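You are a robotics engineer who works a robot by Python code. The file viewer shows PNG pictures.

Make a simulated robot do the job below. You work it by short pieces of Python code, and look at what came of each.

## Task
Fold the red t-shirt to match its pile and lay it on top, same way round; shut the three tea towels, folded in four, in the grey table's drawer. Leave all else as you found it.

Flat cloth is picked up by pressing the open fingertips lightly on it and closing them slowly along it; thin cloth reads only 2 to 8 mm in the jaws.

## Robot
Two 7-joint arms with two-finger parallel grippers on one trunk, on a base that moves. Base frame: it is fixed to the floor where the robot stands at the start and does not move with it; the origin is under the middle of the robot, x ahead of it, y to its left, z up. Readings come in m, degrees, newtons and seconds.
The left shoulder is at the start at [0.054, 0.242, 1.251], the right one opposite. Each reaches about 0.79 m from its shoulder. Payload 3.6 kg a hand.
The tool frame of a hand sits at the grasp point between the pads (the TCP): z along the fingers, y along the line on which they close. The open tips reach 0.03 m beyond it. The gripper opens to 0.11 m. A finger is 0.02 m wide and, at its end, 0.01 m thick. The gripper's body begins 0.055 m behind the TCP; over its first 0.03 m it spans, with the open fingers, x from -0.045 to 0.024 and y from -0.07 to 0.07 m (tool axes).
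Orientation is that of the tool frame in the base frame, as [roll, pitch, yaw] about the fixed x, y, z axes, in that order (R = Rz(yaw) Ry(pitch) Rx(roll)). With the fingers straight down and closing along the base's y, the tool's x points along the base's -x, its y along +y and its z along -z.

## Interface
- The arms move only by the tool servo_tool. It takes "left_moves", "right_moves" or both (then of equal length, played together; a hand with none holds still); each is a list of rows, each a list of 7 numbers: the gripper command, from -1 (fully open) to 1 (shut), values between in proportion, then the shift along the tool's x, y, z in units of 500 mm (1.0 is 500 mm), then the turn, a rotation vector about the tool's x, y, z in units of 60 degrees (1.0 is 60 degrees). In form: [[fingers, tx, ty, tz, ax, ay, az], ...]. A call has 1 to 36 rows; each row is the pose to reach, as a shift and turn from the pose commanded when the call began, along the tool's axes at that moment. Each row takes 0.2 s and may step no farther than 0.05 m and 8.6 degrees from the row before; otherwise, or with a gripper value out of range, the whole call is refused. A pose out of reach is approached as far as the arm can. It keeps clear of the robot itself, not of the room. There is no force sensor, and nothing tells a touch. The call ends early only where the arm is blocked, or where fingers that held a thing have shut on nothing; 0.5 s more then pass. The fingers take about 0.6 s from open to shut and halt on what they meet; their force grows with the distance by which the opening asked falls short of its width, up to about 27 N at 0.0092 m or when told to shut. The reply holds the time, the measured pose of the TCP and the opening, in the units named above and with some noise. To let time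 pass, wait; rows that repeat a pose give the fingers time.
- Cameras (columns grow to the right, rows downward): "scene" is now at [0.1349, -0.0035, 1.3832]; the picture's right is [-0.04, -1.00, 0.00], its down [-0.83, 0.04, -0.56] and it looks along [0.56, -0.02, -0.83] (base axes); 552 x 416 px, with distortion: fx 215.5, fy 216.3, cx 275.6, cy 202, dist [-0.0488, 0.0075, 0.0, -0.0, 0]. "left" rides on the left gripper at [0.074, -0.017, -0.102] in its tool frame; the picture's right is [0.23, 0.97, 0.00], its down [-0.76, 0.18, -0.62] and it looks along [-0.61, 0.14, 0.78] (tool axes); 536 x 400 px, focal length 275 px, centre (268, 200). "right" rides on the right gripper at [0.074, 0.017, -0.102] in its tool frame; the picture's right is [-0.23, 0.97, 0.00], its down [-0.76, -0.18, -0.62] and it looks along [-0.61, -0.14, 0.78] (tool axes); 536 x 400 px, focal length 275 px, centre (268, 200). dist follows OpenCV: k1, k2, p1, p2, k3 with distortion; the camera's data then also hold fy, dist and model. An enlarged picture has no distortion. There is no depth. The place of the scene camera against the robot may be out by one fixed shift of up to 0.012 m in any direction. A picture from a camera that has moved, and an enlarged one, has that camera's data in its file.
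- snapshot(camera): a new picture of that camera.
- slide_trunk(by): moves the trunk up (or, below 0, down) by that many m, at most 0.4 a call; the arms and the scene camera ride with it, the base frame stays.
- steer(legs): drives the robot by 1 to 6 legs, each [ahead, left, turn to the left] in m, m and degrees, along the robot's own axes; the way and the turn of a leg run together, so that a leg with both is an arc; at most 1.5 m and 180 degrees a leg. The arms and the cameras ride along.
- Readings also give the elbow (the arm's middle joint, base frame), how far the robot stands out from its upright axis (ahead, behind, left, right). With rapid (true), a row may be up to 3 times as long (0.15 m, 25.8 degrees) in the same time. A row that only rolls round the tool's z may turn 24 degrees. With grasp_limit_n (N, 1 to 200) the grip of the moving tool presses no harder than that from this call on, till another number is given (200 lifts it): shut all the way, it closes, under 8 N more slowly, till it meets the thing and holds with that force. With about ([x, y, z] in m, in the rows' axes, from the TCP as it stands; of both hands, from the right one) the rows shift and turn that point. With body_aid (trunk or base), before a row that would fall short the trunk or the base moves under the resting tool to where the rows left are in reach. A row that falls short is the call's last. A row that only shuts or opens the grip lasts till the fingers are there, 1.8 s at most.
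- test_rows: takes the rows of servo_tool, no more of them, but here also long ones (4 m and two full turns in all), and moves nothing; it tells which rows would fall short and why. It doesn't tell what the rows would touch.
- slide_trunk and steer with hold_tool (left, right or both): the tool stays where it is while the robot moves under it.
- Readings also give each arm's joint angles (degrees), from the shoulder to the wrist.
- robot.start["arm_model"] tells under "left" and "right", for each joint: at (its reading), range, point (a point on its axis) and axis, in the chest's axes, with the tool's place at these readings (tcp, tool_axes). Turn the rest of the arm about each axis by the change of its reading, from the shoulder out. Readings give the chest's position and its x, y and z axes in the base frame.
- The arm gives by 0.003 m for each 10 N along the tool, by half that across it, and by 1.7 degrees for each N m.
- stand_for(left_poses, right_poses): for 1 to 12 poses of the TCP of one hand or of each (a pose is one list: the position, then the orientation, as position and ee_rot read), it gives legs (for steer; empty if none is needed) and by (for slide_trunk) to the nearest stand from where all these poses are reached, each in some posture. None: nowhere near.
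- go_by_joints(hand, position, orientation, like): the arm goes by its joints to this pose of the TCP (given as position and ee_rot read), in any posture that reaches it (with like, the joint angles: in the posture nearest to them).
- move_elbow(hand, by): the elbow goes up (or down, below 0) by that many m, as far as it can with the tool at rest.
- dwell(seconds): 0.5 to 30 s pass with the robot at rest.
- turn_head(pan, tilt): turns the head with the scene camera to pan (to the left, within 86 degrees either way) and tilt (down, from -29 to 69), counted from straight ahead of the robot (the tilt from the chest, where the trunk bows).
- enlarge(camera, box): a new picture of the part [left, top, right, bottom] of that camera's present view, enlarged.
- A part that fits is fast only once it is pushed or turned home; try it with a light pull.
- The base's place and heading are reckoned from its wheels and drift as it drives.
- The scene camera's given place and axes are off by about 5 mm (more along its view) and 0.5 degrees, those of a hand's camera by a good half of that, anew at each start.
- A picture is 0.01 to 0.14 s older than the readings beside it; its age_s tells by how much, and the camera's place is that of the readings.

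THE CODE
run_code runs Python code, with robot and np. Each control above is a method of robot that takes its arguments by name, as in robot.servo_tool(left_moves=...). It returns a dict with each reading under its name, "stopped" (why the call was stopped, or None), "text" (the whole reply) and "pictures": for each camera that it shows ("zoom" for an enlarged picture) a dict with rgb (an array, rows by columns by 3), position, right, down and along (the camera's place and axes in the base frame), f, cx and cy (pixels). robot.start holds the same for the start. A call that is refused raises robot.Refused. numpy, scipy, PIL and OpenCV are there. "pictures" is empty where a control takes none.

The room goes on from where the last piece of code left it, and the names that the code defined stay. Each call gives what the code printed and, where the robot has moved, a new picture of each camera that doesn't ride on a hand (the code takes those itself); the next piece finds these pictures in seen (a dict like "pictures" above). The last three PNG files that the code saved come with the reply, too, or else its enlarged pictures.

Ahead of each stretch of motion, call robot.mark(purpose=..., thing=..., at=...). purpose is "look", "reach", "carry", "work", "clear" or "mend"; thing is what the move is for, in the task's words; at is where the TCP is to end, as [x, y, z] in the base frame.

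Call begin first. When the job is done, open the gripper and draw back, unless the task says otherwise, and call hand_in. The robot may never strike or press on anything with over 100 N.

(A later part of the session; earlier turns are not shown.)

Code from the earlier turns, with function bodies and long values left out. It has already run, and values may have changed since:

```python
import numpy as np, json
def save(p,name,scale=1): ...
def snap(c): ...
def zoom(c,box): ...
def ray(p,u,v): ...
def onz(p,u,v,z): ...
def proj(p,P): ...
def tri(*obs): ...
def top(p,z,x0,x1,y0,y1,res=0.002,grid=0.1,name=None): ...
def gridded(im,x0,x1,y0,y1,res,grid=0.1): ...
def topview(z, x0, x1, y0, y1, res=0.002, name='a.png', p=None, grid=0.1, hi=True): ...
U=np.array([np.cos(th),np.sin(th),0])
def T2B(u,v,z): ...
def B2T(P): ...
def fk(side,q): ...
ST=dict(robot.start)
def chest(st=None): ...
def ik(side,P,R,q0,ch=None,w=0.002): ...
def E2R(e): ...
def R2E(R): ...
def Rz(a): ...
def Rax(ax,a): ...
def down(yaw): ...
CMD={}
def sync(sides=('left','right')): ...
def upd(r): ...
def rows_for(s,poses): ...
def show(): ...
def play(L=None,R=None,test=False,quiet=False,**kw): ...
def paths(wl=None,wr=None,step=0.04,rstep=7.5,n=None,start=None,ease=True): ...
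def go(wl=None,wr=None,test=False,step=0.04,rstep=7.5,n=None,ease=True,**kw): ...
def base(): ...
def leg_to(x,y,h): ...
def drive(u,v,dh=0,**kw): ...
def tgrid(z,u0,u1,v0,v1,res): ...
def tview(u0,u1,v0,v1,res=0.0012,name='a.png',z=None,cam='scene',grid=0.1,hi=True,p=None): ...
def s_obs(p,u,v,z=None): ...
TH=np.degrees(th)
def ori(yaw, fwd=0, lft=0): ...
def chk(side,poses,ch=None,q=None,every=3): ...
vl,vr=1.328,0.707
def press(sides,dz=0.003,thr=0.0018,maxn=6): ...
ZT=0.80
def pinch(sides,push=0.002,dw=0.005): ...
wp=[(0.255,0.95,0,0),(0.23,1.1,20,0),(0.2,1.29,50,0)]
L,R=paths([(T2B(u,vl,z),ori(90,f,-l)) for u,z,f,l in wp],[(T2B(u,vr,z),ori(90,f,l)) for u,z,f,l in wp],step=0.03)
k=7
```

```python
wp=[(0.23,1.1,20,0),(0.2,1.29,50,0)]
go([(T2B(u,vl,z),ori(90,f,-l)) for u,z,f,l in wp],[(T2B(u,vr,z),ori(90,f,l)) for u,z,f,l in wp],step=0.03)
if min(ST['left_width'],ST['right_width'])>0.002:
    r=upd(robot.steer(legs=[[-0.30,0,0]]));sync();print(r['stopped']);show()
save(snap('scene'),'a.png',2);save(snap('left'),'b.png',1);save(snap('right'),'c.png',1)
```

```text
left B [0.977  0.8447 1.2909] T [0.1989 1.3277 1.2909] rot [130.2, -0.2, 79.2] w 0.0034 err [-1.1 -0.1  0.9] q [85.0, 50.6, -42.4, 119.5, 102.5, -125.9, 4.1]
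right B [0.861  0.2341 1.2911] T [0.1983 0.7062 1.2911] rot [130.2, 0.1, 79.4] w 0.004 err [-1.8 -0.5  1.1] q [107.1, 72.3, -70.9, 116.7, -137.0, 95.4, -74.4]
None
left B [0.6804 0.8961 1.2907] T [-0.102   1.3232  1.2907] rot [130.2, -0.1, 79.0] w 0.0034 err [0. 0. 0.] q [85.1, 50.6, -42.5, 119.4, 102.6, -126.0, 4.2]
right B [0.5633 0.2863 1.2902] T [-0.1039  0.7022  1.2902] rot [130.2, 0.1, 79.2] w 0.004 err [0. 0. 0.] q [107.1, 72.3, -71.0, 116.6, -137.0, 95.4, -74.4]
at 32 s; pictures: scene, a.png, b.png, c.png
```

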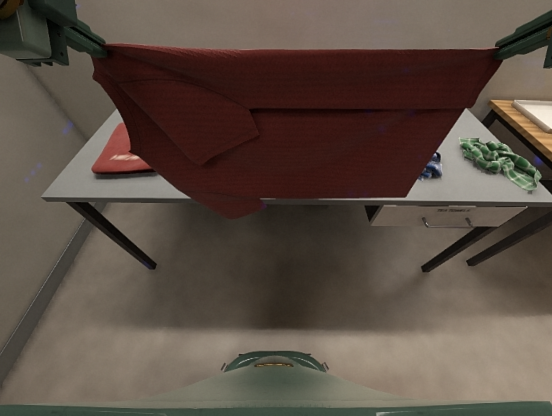

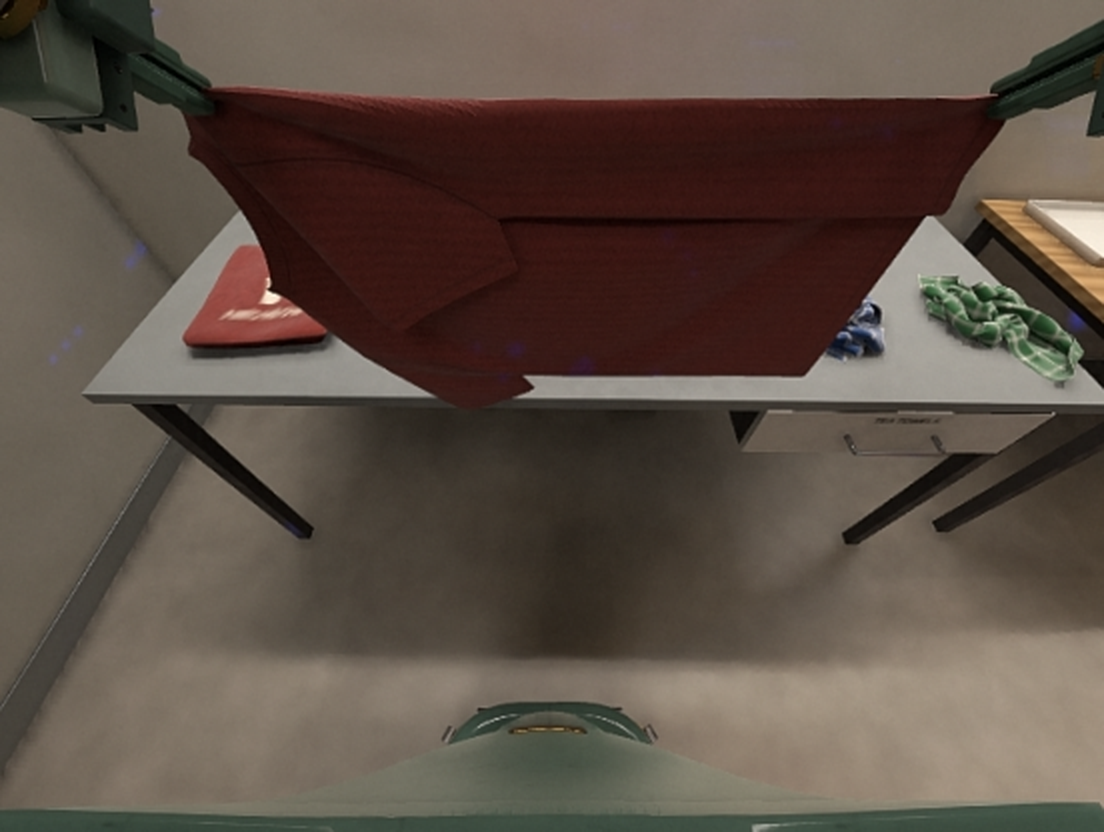

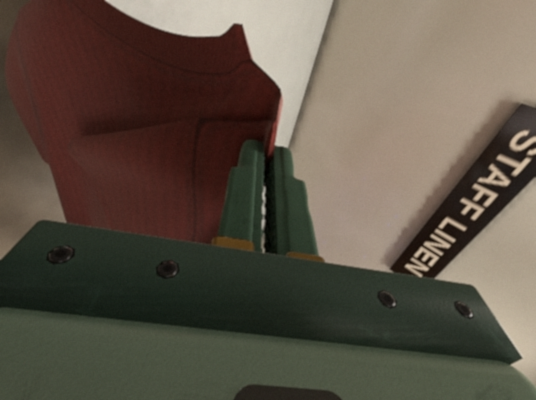

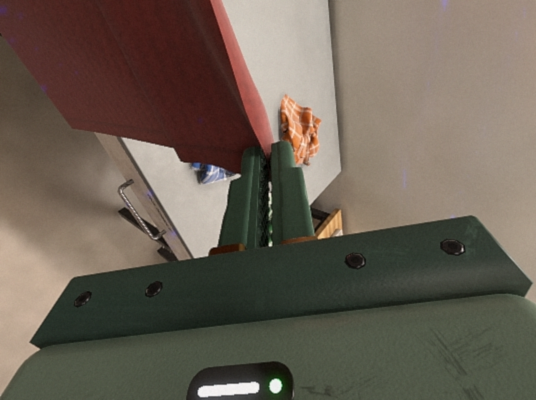

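```python
r=upd(robot.slide_trunk(by=-0.12));sync();print(r['text'])
save(zoom('scene',[150,270,400,416]),'a.png',1)
```

```text
time_s: 36.9
left_position: [0.6788, 0.8962, 1.1722]
left_ee_rot: [130.1, -0.2, 79.0]
left_width: 0.0034
left_joint angles: [104.6, 60.0, -57.1, 126.8, 106.3, -116.6, 7.7]
left_elbow: [0.4809, 1.171, 1.1542]
right_position: [0.5619, 0.2864, 1.1715]
right_ee_rot: [130.1, 0.0, 79.4]
right_width: 0.004
right_joint angles: [98.3, 75.0, -50.9, 123.6, -140.1, 104.1, -77.8]
right_elbow: [0.2232, 0.1639, 1.1419]
trunk travel left (down, up): [-0.246, 0.517]
robot x, y, heading: [0.1266, 0.7232, -10.5]
stands out: [0.54, 0.3, 0.57, 0.61]
chest position: [0.1987, 0.7144, 1.1329]
chest axes: [[0.9638, -0.1763, -0.1998], [0.18, 0.9837, 0.0], [0.1965, -0.036, 0.9798]]
head pan, tilt: [0.0, 52.0]
at 37 s; pictures: scene, a.png
```

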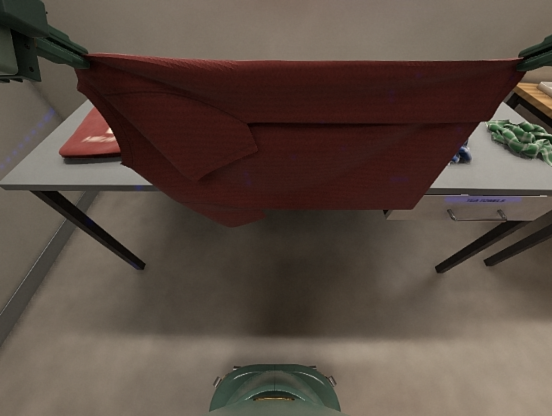

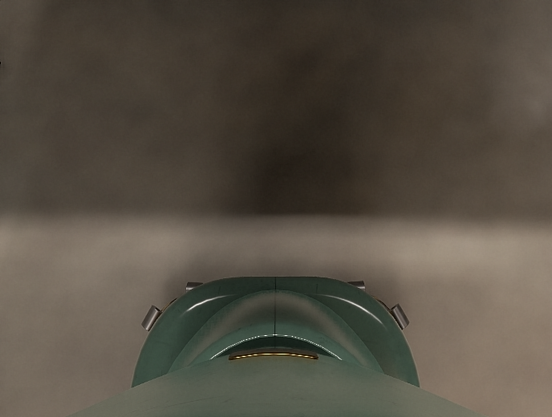

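```python
S4=snap('scene');b=base();bu=B2T([b[0],b[1],0]);print(bu,B2T(S4['position'])-[bu[0],bu[1],0])
for px in (364,369,382,394):
    print(px,[round(B2T(onz(S4,275,px,z))[0]-bu[0],3) for z in(0.0,0.25,0.5,0.8,1.0)])
print('edge',B2T(onz(S4,100,190,ZT)),B2T(onz(S4,500,194,ZT)))
def chest_at(u,v,dh=0):
    c,C=chest();b=base();Rd=Rz(TH+dh-b[2]);P=T2B(u,v,0)
    return P+Rd@(c-np.array([b[0],b[1],0])),Rd@C
for ua in(-0.25,-0.22):
  for u,f in((0.46,0),(0.48,0),(0.50,0),(0.52,10),(0.55,15)):
    o=[]
    for s,v,q in(('left',vl,[60,25,-55,50,83,-98,-41]),('right',vr,[71,34,-86,46,-121,81,-99])):
        q,e,er=ik(s,T2B(u,v,0.84),ori(90,f),np.array(q,float),chest_at(ua,1.02));o.append((q.round(0),round(e,3)))
    print(ua,u,f,o)
```

```text
[-0.61411014  1.05044454  0.        ] [0.18896811 0.00548036 1.2658    ]
364 [np.float64(0.197), np.float64(0.195), np.float64(0.194), np.float64(0.192), np.float64(0.191)]
369 [np.float64(0.177), np.float64(0.18), np.float64(0.182), np.float64(0.185), np.float64(0.187)]
382 [np.float64(0.128), np.float64(0.14), np.float64(0.152), np.float64(0.167), np.float64(0.176)]
394 [np.float64(0.085), np.float64(0.105), np.float64(0.126), np.float64(0.151), np.float64(0.167)]
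edge [-0.02022776  1.5780818   0.8       ] [-0.02826399  0.39228688  0.8       ]
-0.25 0.46 0 [(array([ 89.,  10., -53.,  11.,  82., -96., -62.]), np.float64(0.015)), (array([  91.,   12.,  -83.,   11., -124.,   92., -119.]), np.float64(0.015))]
-0.25 0.48 0 [(array([ 89.,  10., -56.,  11.,  83., -92., -63.]), np.float64(0.025)), (array([  91.,   12.,  -79.,   11., -127.,   89., -117.]), np.float64(0.026))]
-0.25 0.5 0 [(array([ 89.,   9., -54.,  11.,  80., -89., -64.]), np.float64(0.036)), (array([  91.,   12.,  -77.,   11., -129.,   86., -116.]), np.float64(0.037))]
-0.25 0.52 10 [(array([ 88.,  10., -54.,  11.,  76., -78., -68.]), np.float64(0.031)), (array([  90.,   12.,  -75.,   11., -126.,   76., -112.]), np.float64(0.031))]
-0.25 0.55 15 [(array([ 88.,   9., -55.,  11.,  74., -69., -71.]), np.float64(0.042)), (array([  90.,   12.,  -74.,   11., -124.,   67., -109.]), np.float64(0.042))]
-0.22 0.46 0 [(array([  86.,   14.,  -52.,   21.,   86., -105.,  -54.]), np.float64(0.0)), (array([  92.,   17.,  -88.,   20., -121.,   97., -116.]), np.float64(0.0))]
-0.22 0.48 0 [(array([ 89.,  10., -54.,  11.,  84., -98., -61.]), np.float64(0.009)), (array([  92.,   12.,  -85.,   11., -123.,   94., -119.]), np.float64(0.01))]
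-0.22 0.5 0 [(array([ 89.,  10., -52.,  11.,  81., -95., -62.]), np.float64(0.02)), (array([  91.,   12.,  -81.,   11., -126.,   91., -118.]), np.float64(0.02))]
-0.22 0.52 10 [(array([ 89.,  10., -56.,  11.,  80., -83., -67.]), np.float64(0.014)), (array([  91.,   12.,  -80.,   11., -123.,   80., -114.]), np.float64(0.014))]
-0.22 0.55 15 [(array([ 88.,  10., -56.,  11.,  76., -74., -70.]), np.float64(0.023)), (array([  90.,   12.,  -75.,   11., -124.,   71., -111.]), np.float64(0.023))]
at 38 s; pictures: none, as the robot has not moved
```

```python
vl=B2T(CMD['left'][0])[1];vr=B2T(CMD['right'][0])[1]
wp=[(-0.09,1.08,30,0),(-0.05,0.99,10,0)]
go([(T2B(u,vl,z),ori(90,f,-l)) for u,z,f,l in wp],[(T2B(u,vr,z),ori(90,f,l)) for u,z,f,l in wp],step=0.03)
r=upd(robot.steer(legs=[[0.36,0,0]]));sync();print(r['stopped']);show();b=base();print(B2T([b[0],b[1],0]),b)
S5=snap('scene');im=tview(-0.2,0.6,0.5,1.6,0.001,p=S5);save(snap('left'),'b.png',1);save(snap('right'),'c.png',1)
```

```text
left B [0.7319 0.8857 0.9883] T [-0.0495  1.3225  0.9883] rot [169.7, 0.2, 79.2] w 0.0034 err [ 0.4 -0.5 -1.7] q [93.6, 47.6, -70.4, 96.9, 119.4, -119.8, -3.1]
right B [0.6167 0.2756 0.9889] T [-0.0494  0.7016  0.9889] rot [170.0, -0.2, 79.2] w 0.004 err [ 0.5 -0.5 -1.1] q [93.3, 57.9, -69.8, 93.6, -138.4, 116.7, -95.0]
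None
left B [1.0926 0.8182 0.9884] T [0.3175 1.3231 0.9884] rot [170.2, 0.2, 79.1] w 0.0034 err [0. 0. 0.] q [93.8, 47.4, -70.6, 96.5, 120.1, -120.1, -3.0]
right B [0.9761 0.209  0.9888] T [0.3161 0.7029 0.9888] rot [170.0, -0.2, 79.0] w 0.004 err [0. 0. 0.] q [93.3, 57.9, -69.8, 93.6, -138.4, 116.7, -95.0]
[-0.2488025   1.05606775  0.        ] [  0.4866   0.6609 -10.4   ]
at 47 s; pictures: scene, a.png, b.png, c.png
```

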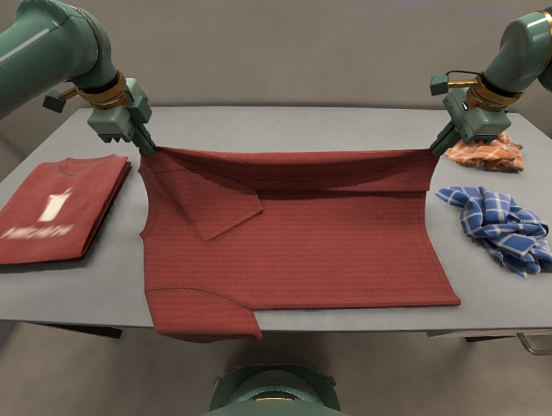

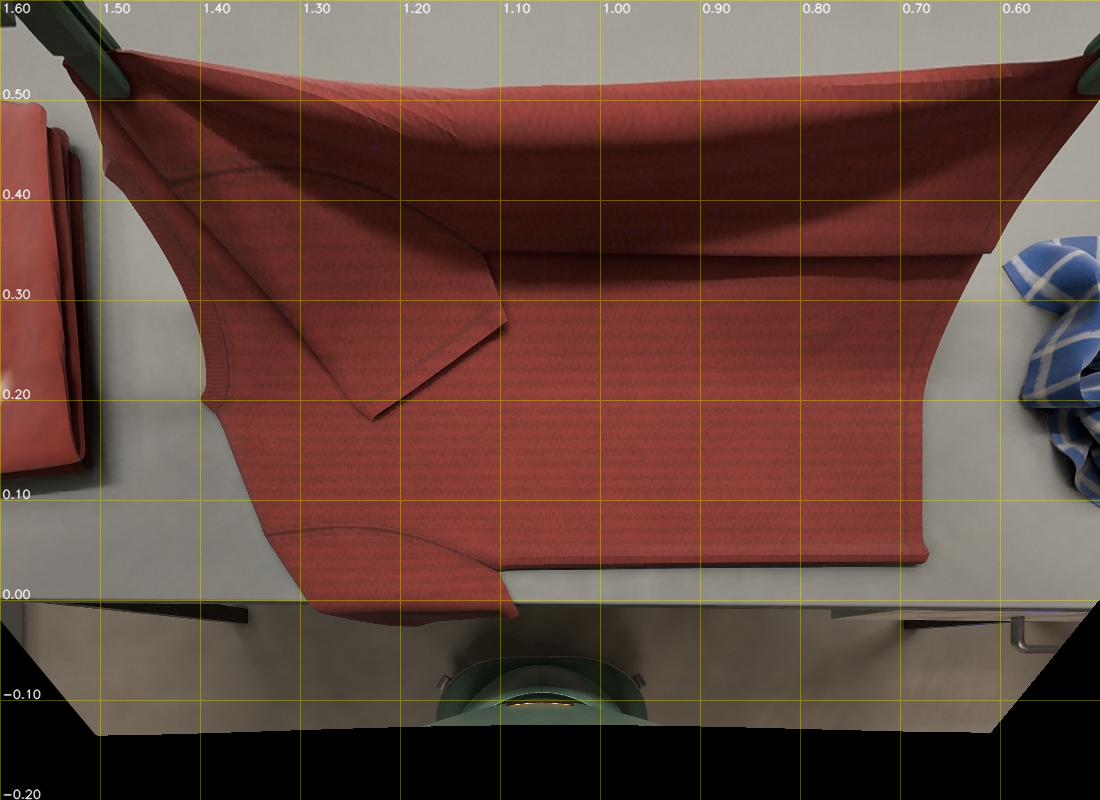

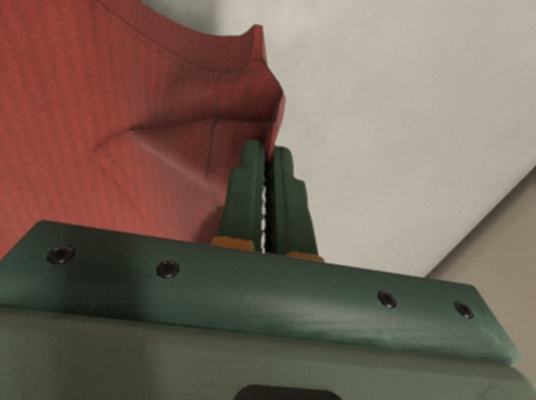

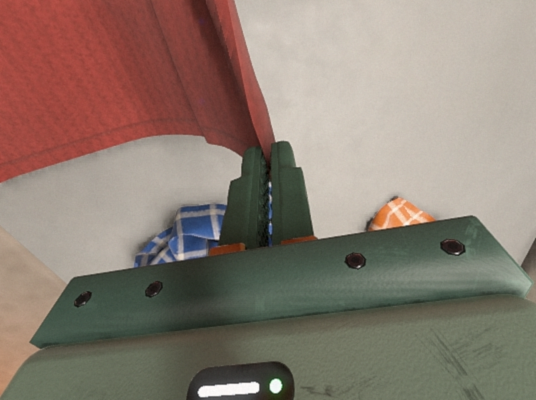

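```python
r=upd(robot.steer(legs=[[0.045,0,0]]));sync();print(r['stopped']);b=base();print(B2T([b[0],b[1],0]))
vl=B2T(CMD['left'][0])[1];vr=B2T(CMD['right'][0])[1]
wp=[(0.44,0.91,10,0),(0.485,0.842,10,0)]
L,R=paths([(T2B(u,vl,z),ori(90,f,-l)) for u,z,f,l in wp],[(T2B(u,vr,z),ori(90,f,l)) for u,z,f,l in wp],step=0.025)
chk('left',L,every=4);chk('right',R,every=4);r=play(L,R,test=True)
if 'every row' in r['text']: play(L,R)
S5=snap('scene');im=tview(-0.2,0.6,0.5,1.6,0.001,p=S5);save(snap('left'),'b.png',1);save(snap('right'),'c.png',1)
```

```text
None
[-0.20032743  1.05535557  0.        ]
left 0 [0.37 1.32 0.98] [  93.   46.  -70.   95.  119. -119.   -4.] 0.0 0.0
left 4 [0.43 1.32 0.92] [  87.   37.  -68.   76.  105. -111.  -19.] 0.0 0.0
left 8 [0.48 1.32 0.85] [ 83.  25. -68.  51.  94. -97. -38.] 0.0 0.0
left 9 [0.48 1.32 0.84] [ 83.  24. -68.  48.  93. -95. -40.] 0.0 0.0
right 0 [0.37 0.7  0.98] [  93.   57.  -70.   92. -139.  116.  -95.] 0.0 0.0
right 4 [0.43 0.7  0.92] [  88.   46.  -70.   72. -139.  105.  -99.] 0.0 0.0
right 8 [0.48 0.7  0.85] [  84.   32.  -69.   45. -138.   93. -107.] 0.0 0.0
right 9 [0.48 0.7  0.84] [  84.   30.  -69.   41. -138.   92. -108.] 0.0 0.0
every row is in reach
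left B [1.2571 0.7867 0.8417] T [0.4849 1.3227 0.8417] rot [170.0, 0.0, 79.3] w 0.0034 err [-0.   0.2 -0.3] q [82.3, 23.7, -66.1, 48.4, 92.1, -96.3, -39.6]
right B [1.1423 0.1768 0.8422] T [0.4854 0.7021 0.8422] rot [169.9, 0.2, 79.4] w 0.004 err [ 0.3 -0.3  0.2] q [84.8, 30.4, -70.5, 42.0, -136.6, 91.1, -107.2]
at 52 s; pictures: scene, a.png, b.png, c.png
```

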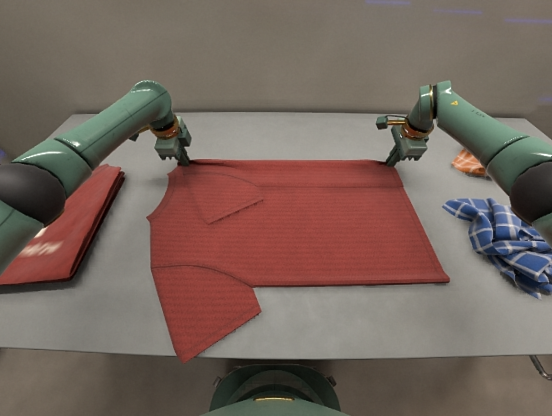

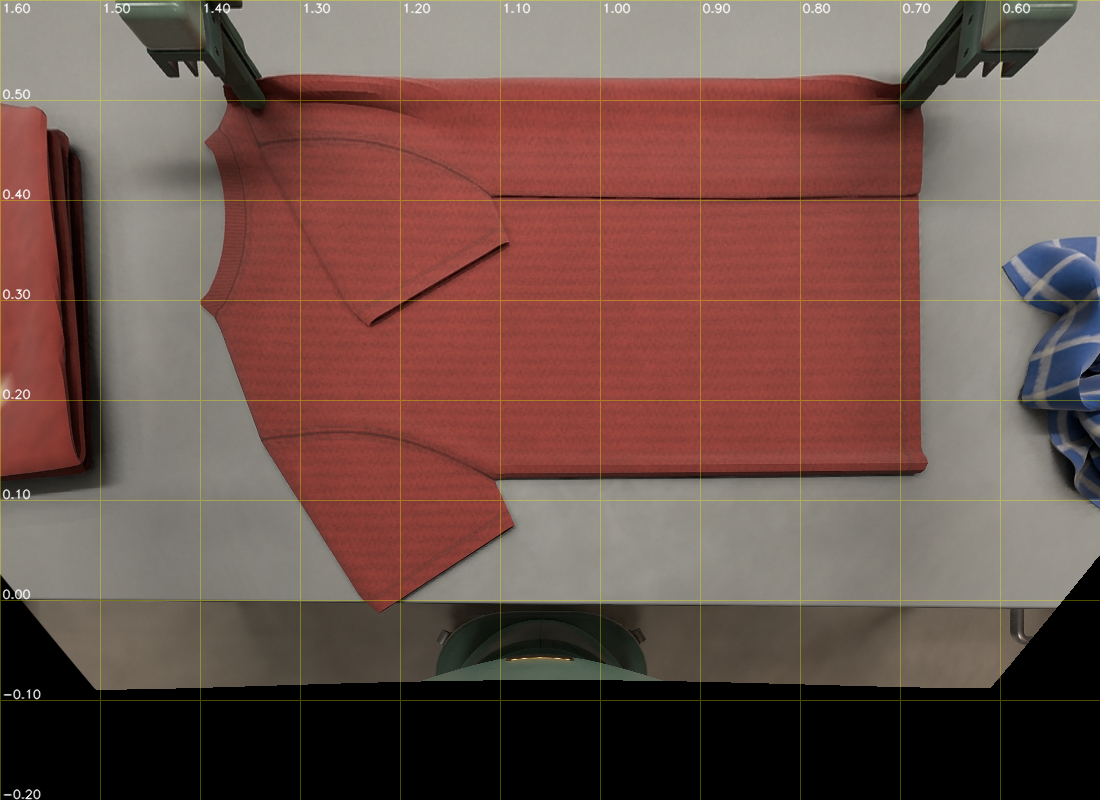

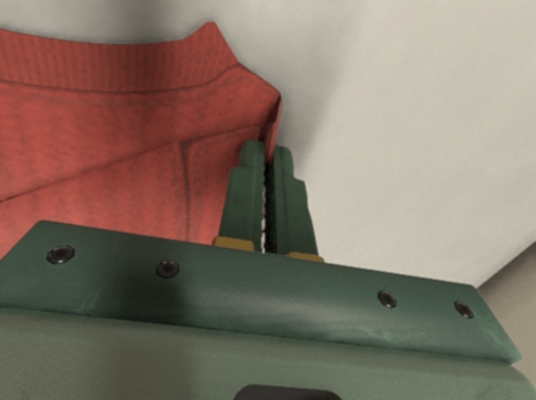

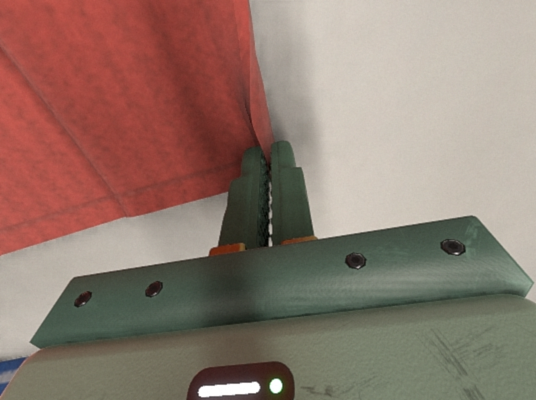

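```python
robot.mark(purpose='clear',thing='red t-shirt',at=list(T2B(0.45,vl,0.93)))
L,R=paths([(T2B(0.495,vl,0.847),ori(90,10),0.03),(T2B(0.497,vl,0.89),ori(90,10),0.04)],[(T2B(0.495,vr,0.847),ori(90,10),0.03),(T2B(0.497,vr,0.89),ori(90,10),0.04)],step=0.012,ease=False)
L=[(T2B(0.488,vl,0.843),ori(90,10),0.02),(T2B(0.493,vl,0.845),ori(90,10),0.03),(T2B(0.495,vl,0.85),ori(90,10),0.03),(T2B(0.496,vl,0.865),ori(90,10),0.035),(T2B(0.493,vl,0.89),ori(90,10),0.04)]
R=[(T2B(B2T(p)[0],vr,p[2]),r_,w) for p,r_,w in L]
L2_,R2_=paths([(T2B(0.42,vl-0.01,0.93),ori(90,5),0.045),(T2B(0.22,1.30,0.92),ori(90),0.045)],[(T2B(0.42,vr+0.02,0.93),ori(90,5),0.04),(T2B(0.27,0.79,0.92),ori(90),0.04)],start={'left':L[-1],'right':R[-1]})
play(L+L2_,R+R2_)
robot.mark(purpose='reach',thing='red t-shirt',at=list(T2B(0.04,1.21,0.832)))
drive(-0.31,0.97,0.3)
S6=snap('scene');im=tview(-0.15,0.6,0.5,1.6,0.001,p=S6);L6=snap('left');R6=snap('right');save(L6,'b.png',2);save(R6,'c.png',2)
```

```text
left B [0.9927 0.8135 0.9201] T [0.2202 1.3    0.9201] rot [179.9, 0.0, 79.4] w 0.0445 err [ 0.2 -0.   0.1] q [85.4, 57.8, -74.6, 124.8, 123.6, -118.3, 15.5]
right B [0.9479 0.3026 0.9199] T [0.271  0.7896 0.9199] rot [179.8, 0.2, 79.5] w 0.0399 err [ 0.9 -0.5 -0.1] q [85.0, 56.3, -72.6, 112.9, -138.0, 119.3, -75.8]
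leg [-0.11  -0.085  0.2  ] stopped None base T [-0.316  0.972  0.   ] dh 0.2
at 57 s; pictures: scene, a.png, b.png, c.png
```

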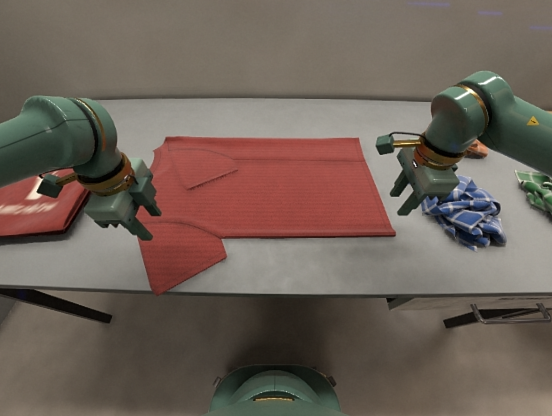

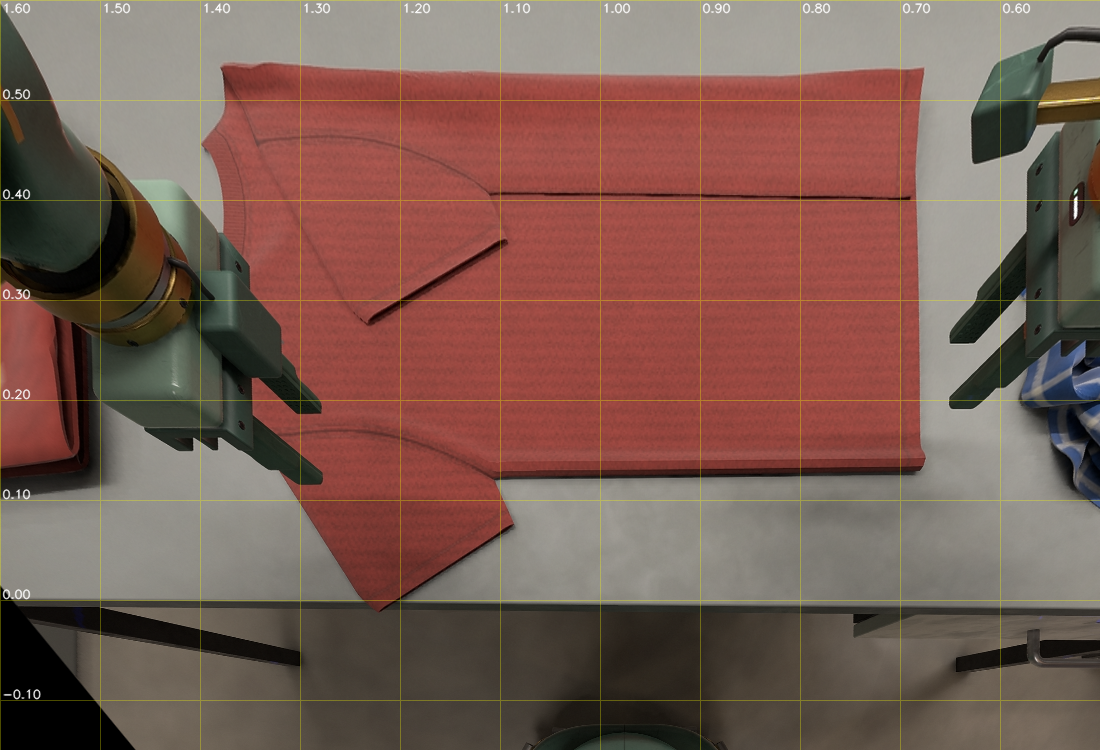

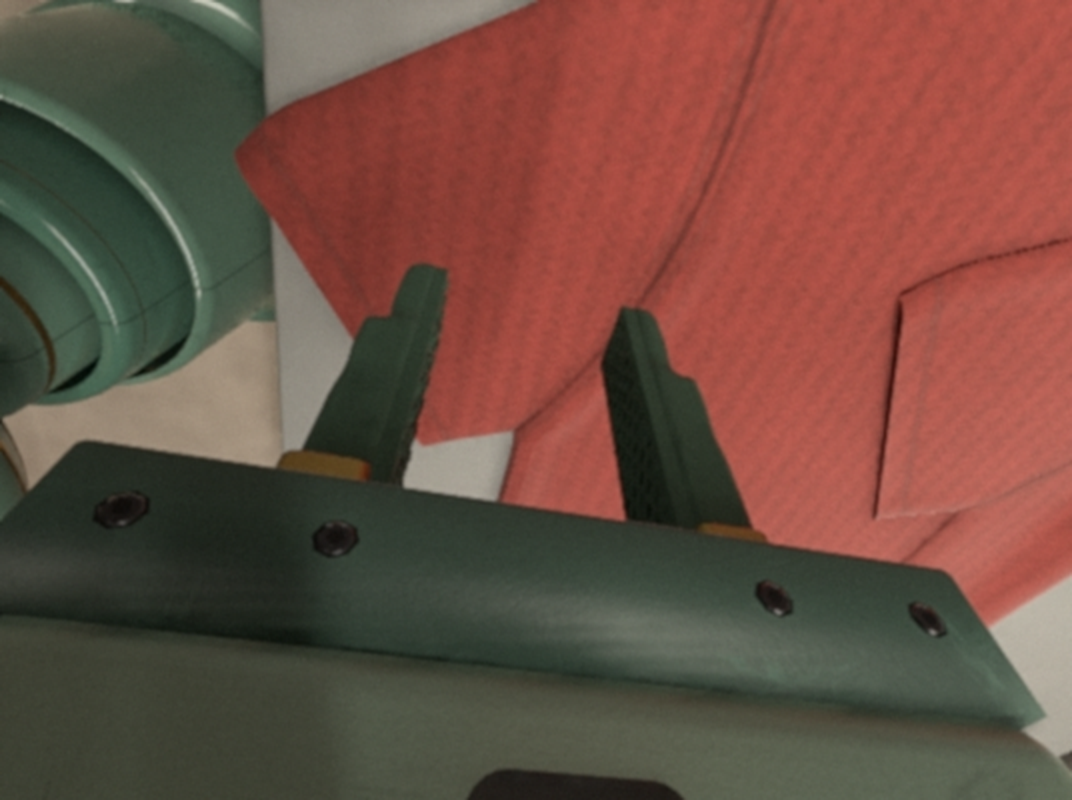

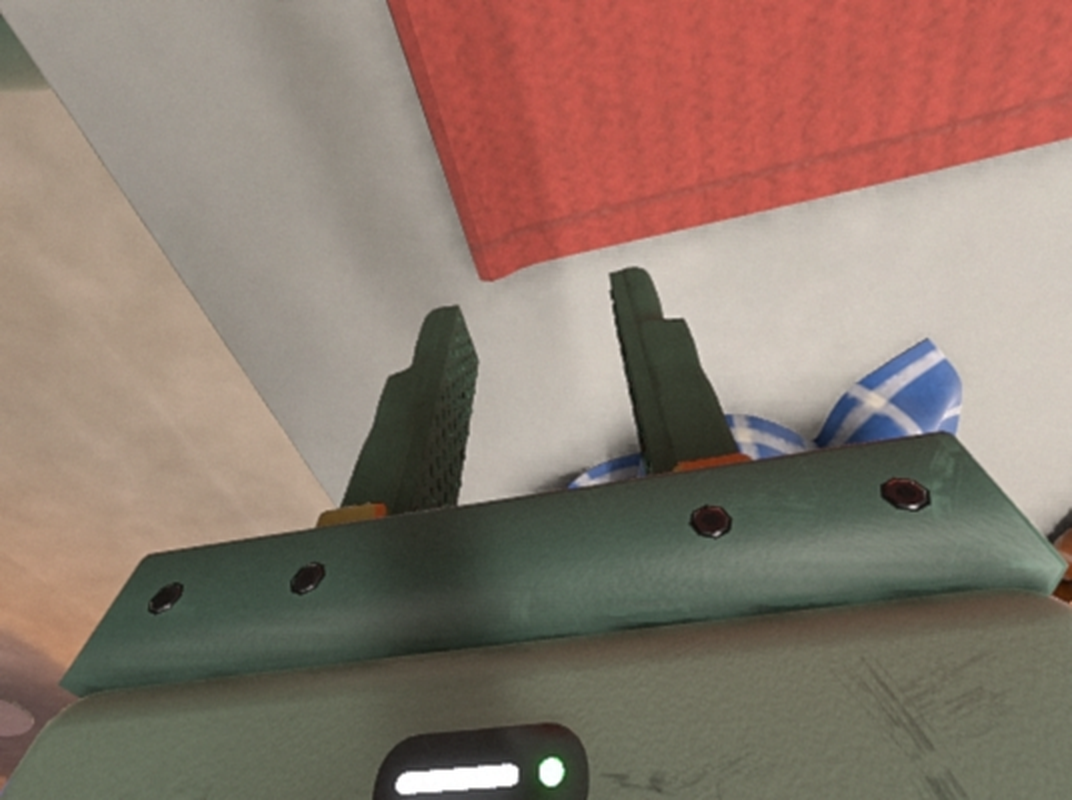

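```python
print(B2T(onz(R6,485/2,280/2,0.803)).round(3),B2T(onz(R6,387/2,0,0.803)).round(3),B2T(onz(L6,234/2,155/2,0.8)).round(3),B2T(onz(L6,424/2,443/2,0.803)).round(3),B2T(onz(L6,877/2,518/2,0.808)).round(3),B2T(onz(L6,265/2,50/2,0.8)).round(3))
ZC={'left':0.8305,'right':0.8325}
gl=(0.04,1.208);gr=(0.148,0.708)
# check the whole fold first
def arc(u0,u1,h,z0,z1,n):
    t=np.linspace(0,np.pi,n+1)[1:]
    return u0+(u1-u0)*(1-np.cos(t))/2, z0+(z1-z0)*t/np.pi+h*np.sin(t)
q=np.array(ST['left_joint angles'])
for u,z,f in((0.04,0.83,0),(0.24,0.96,0),(0.405,0.85,10),(0.42,0.85,15)):
    q,e,er=ik('left',T2B(u,gl[1],z),ori(90,f),q);print(u,q.round(0),round(e,4))
r=go([(T2B(gl[0],gl[1],0.87),),(T2B(gl[0],gl[1],0.829),),(T2B(0.24,gl[1],0.96),),(T2B(0.41,gl[1],0.85),ori(90,12))],test=True)
```

```text
[0.129 0.679 0.803] [0.126 0.781 0.803] [-0.009  1.209  0.8  ] [0.077 1.079 0.803] [0.349 1.085 0.808] [0.004 1.247 0.8  ]
0.04 [  69.   61.  -79.  135.  101. -108.   17.] 0.0
0.24 [  94.   41.  -74.   90.  128. -125.    2.] 0.0
0.405 [ 92.   6. -85.  15. 107. -86. -56.] 0.0003
0.42 [ 92.   6. -86.  15. 105. -79. -58.] 0.0
every row is in reach
at 57 s; pictures: scene
```

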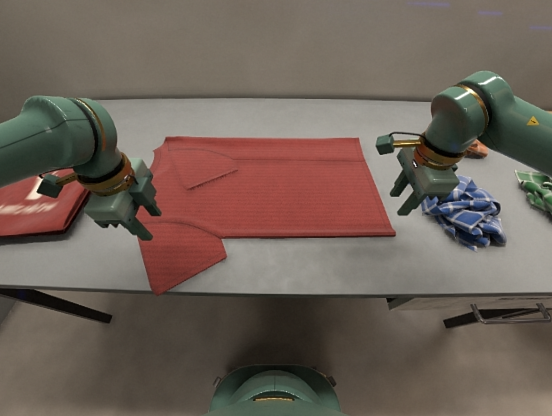

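```python
gl=(0.04,1.2);gr=(0.158,0.703)
go([(T2B(*gl,0.865),ori(90),0.045),(T2B(*gl,0.8285),)],[(T2B(*gr,0.865),ori(90),0.04),(T2B(*gr,0.8305),)],step=0.02)
def pinch(sides,anchor=None,dw=0.007,push=0.0025):
    # anchor[s]: unit vector (base) towards the finger that stays still
    a={};n=max(int(np.ceil(CMD[s][2]/dw)) for s in sides)
    for s in sides:
        p=CMD[s][0].copy();w0=CMD[s][2]
        if push is not None: p[2]=max(p[2],ST[s+'_position'][2]-push)
        d=np.zeros(3) if not anchor or s not in anchor else np.array(anchor[s])
        a[s]=[(p+d*(w0-max(w,0.004))/2,CMD[s][1],float(w)) for w in np.linspace(w0,0,n+1)[1:]]
        a[s].append(a[s][-1])
    return play(a.get('left'),a.get('right'))
if min(ST[s+'_position'][2]-CMD[s][0][2] for s in('left','right'))>0.0012:
    pinch(['left','right'],{'left':U,'right':U})
save(snap('left'),'a.png',1);save(snap('right'),'b.png',1)
```

```text
left B [0.7963 0.7482 0.8312] T [0.0393 1.1994 0.8312] rot [-180.0, 0.2, 79.5] w 0.0445 err [-0.8 -0.5  2.7] q [70.1, 59.2, -79.5, 134.8, 101.6, -108.2, 18.9]
right B [0.8203 0.2384 0.832 ] T [0.1575 0.7029 0.832 ] rot [179.9, 0.1, 79.1] w 0.0399 err [-0.5 -0.   1.5] q [73.6, 55.2, -74.4, 109.3, -141.3, 106.6, -71.2]
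left B [0.8157 0.744  0.8311] T [0.0591 1.1988 0.8311] rot [-179.7, 0.0, 79.2] w 0.003 err [-1.5 -0.9  2.4] q [71.2, 57.4, -78.9, 130.5, 103.3, -108.4, 16.1]
right B [0.8373 0.2353 0.8321] T [0.1748 0.703  0.8321] rot [179.9, -0.1, 79.1] w 0.0032 err [-1.2  0.2  1.6] q [74.8, 53.1, -74.6, 104.9, -140.6, 106.5, -73.5]
at 61 s; pictures: scene, a.png, b.png
```

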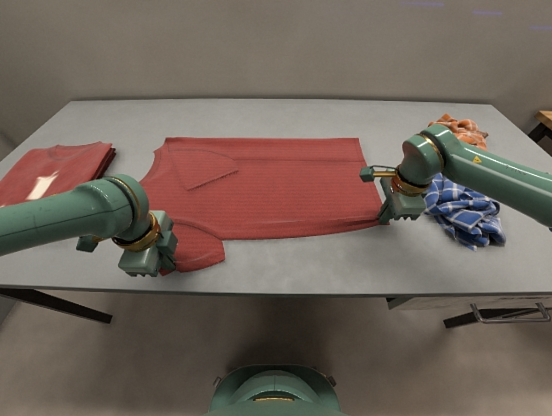

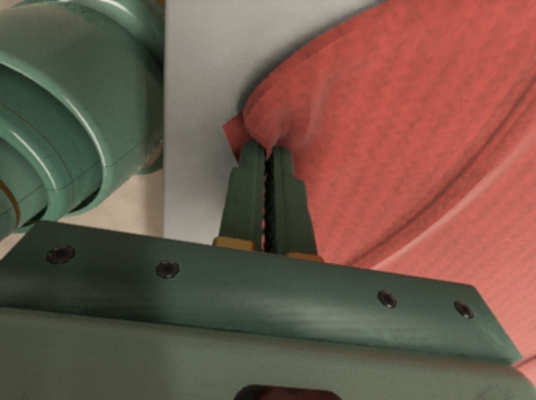

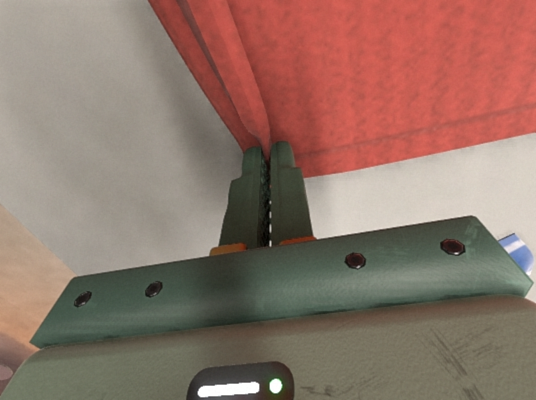

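```python
robot.mark(purpose='work',thing='red t-shirt',at=list(T2B(0.4,1.2,0.85)))
n=18
ul,zl=arc(0.06,0.398,0.135,0.831,0.85,n);ur,zr=arc(0.176,0.292,0.05,0.832,0.843,n)
L=[(T2B(ul[i],1.2,zl[i]),ori(90,12*((i+1)/n)**2),0.0) for i in range(n)]
R=[(T2B(ur[i],0.703,zr[i]),ori(90),0.0) for i in range(n)]
play(L,R)
S7=snap('scene');im=tview(0.0,0.65,0.55,1.55,0.001,p=S7);save(snap('left'),'b.png',1);save(snap('right'),'c.png',1)
```

```text
left B [1.1481 0.682  0.8508] T [0.3973 1.1996 0.8508] rot [168.1, 0.1, 79.1] w 0.003 err [-0.8 -0.2  0.8] q [85.6, 13.9, -65.0, 35.7, 88.1, -93.0, -43.6]
right B [0.9518 0.2132 0.8441] T [0.2914 0.7025 0.8441] rot [179.7, 0.0, 79.1] w 0.0032 err [-0.6 -0.4  1.1] q [84.2, 37.0, -77.4, 71.4, -137.3, 105.5, -89.7]
at 65 s; pictures: scene, a.png, b.png, c.png
```

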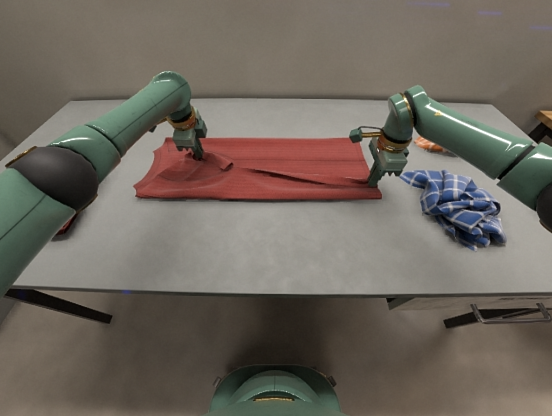

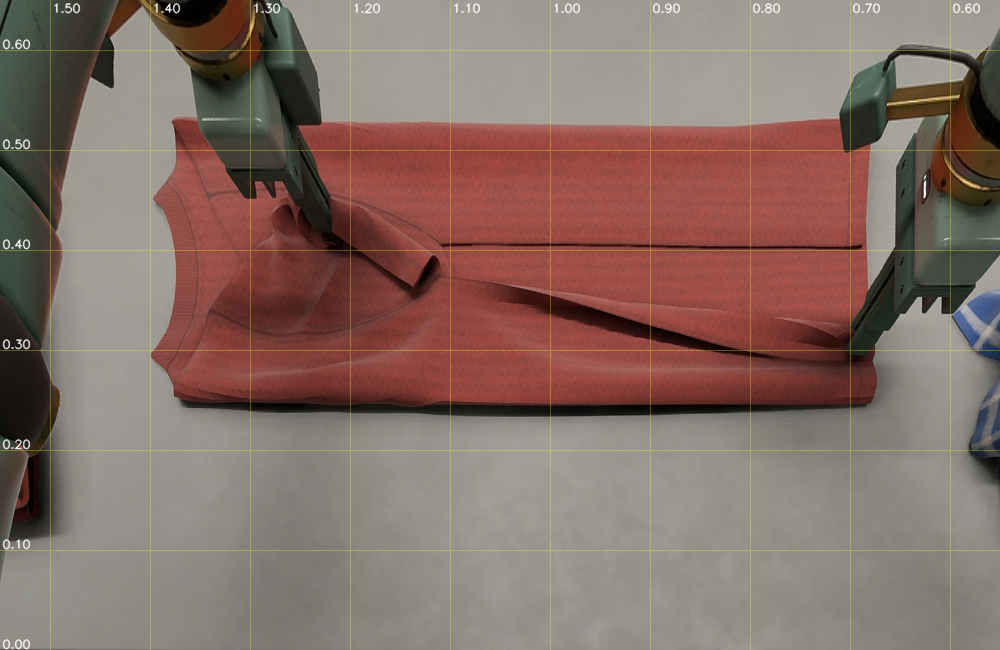

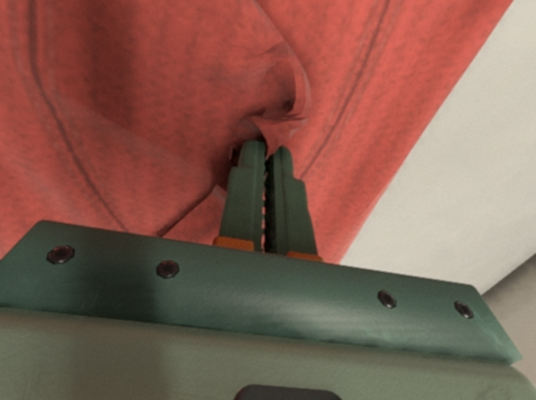

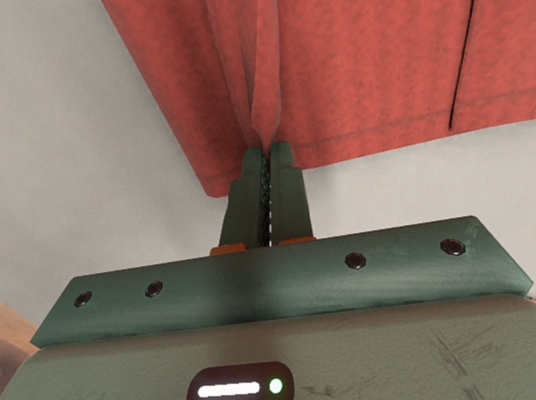

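```python
robot.mark(purpose='clear',thing='red t-shirt',at=list(T2B(0.38,1.25,0.95)))
seq=[(0.003,0.001,0.02),(0.008,0.002,0.035),(0.016,0.004,0.04),(0.022,0.02,0.04),(0.022,0.045,0.045)]
L=[(T2B(0.398+du*0.7,1.2,0.85+dz),ori(90,12+i),w) for i,(du,dz,w) in enumerate(seq)]
R=[(T2B(0.292+du*1.5,0.703,0.843+dz),ori(90),w) for du,dz,w in seq]
L2_,R2_=paths([(T2B(0.37,1.23,0.95),ori(90,10),0.045),(T2B(0.28,1.28,0.99),ori(100,5),0.045)],[(T2B(0.3,0.70,0.94),ori(90),0.045),(T2B(0.2,0.72,0.97),ori(100),0.045)],start={'left':L[-1],'right':R[-1]})
play(L+L2_,R+R2_)
S7=snap('scene');im=tview(0.0,0.65,0.55,1.55,0.001,p=S7);save(snap('left'),'b.png',1);save(snap('right'),'c.png',1)
```

```text
left B [1.0476 0.7821 0.9911] T [0.2799 1.2793 0.9911] rot [175.1, 0.9, 89.2] w 0.045 err [-0.2 -0.7  1.1] q [94.0, 44.1, -67.8, 81.2, 124.0, -127.0, -0.9]
right B [0.8648 0.2465 0.9703] T [0.1998 0.7191 0.9703] rot [179.9, -0.2, 89.1] w 0.0452 err [-0.4 -0.8  0.3] q [96.7, 50.0, -77.4, 102.2, -133.8, 123.0, -90.4]
at 68 s; pictures: scene, a.png, b.png, c.png
```

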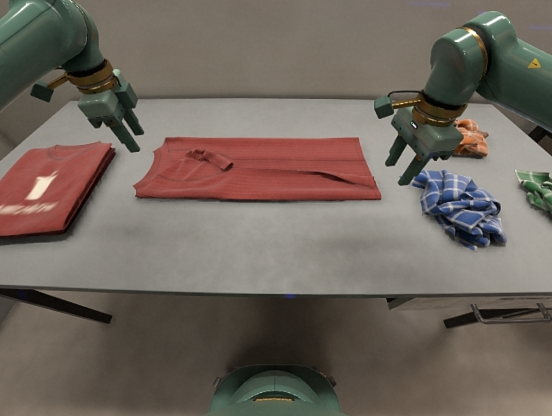

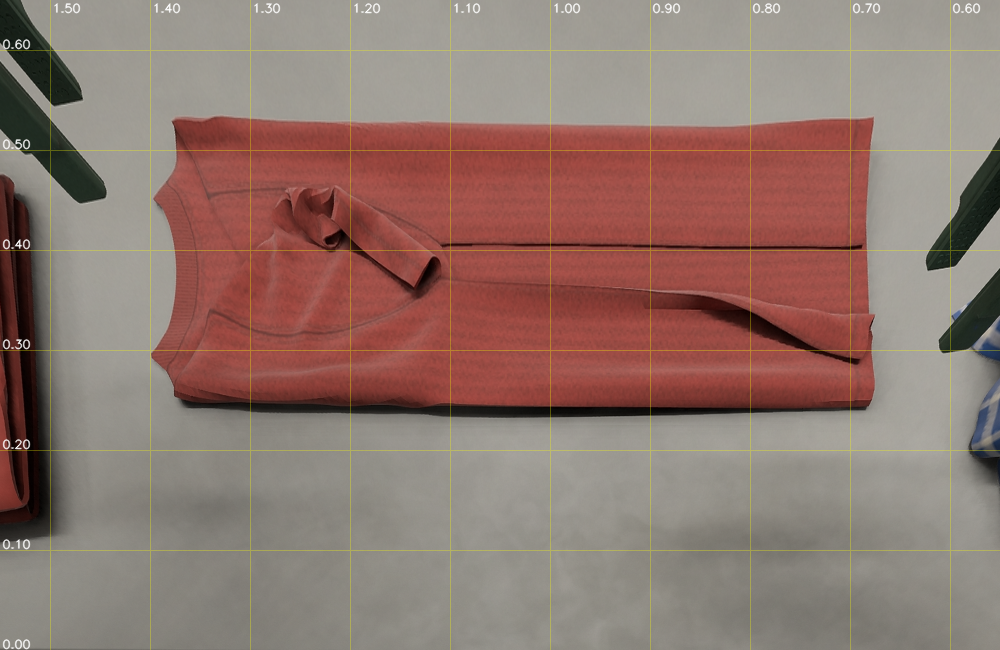

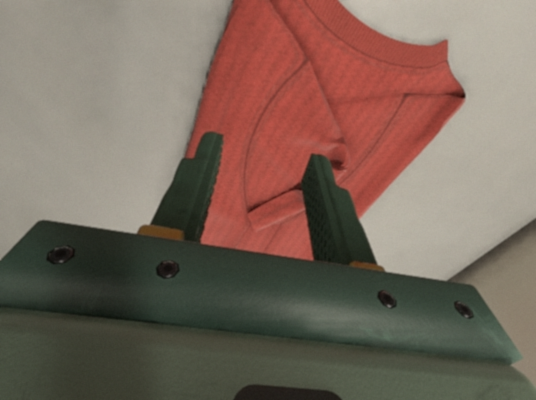

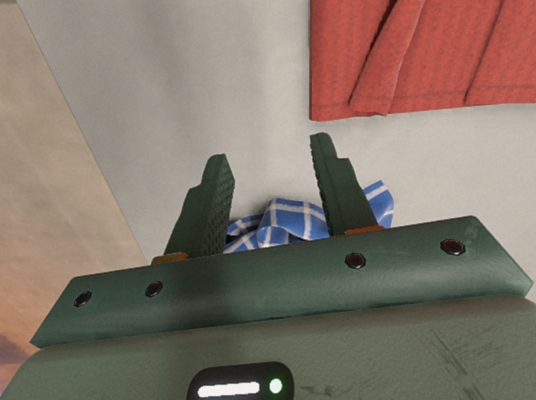

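```python
def zat(P,half=40,cam='scene',p=None):
    p=p or snap(cam);uv=proj(p,P);H,W=p['rgb'].shape[:2]
    x=float(np.clip(uv[0],half,W-half));y=float(np.clip(uv[1],half*.75,H-half*.75))
    return zoom(cam,[x-half,y-half*.75,x+half,y+half*.75])
Z1=zat(T2B(0.4,1.22,0.81),45);save(Z1,'a.png',2)
Z2=zat(T2B(0.33,0.78,0.81),45);save(Z2,'b.png',2)
Z3=zat(T2B(0.42,1.22,0.81),70,'left');save(Z3,'c.png',2)
```

```text
at 68 s; pictures: a.png, b.png, c.png
```

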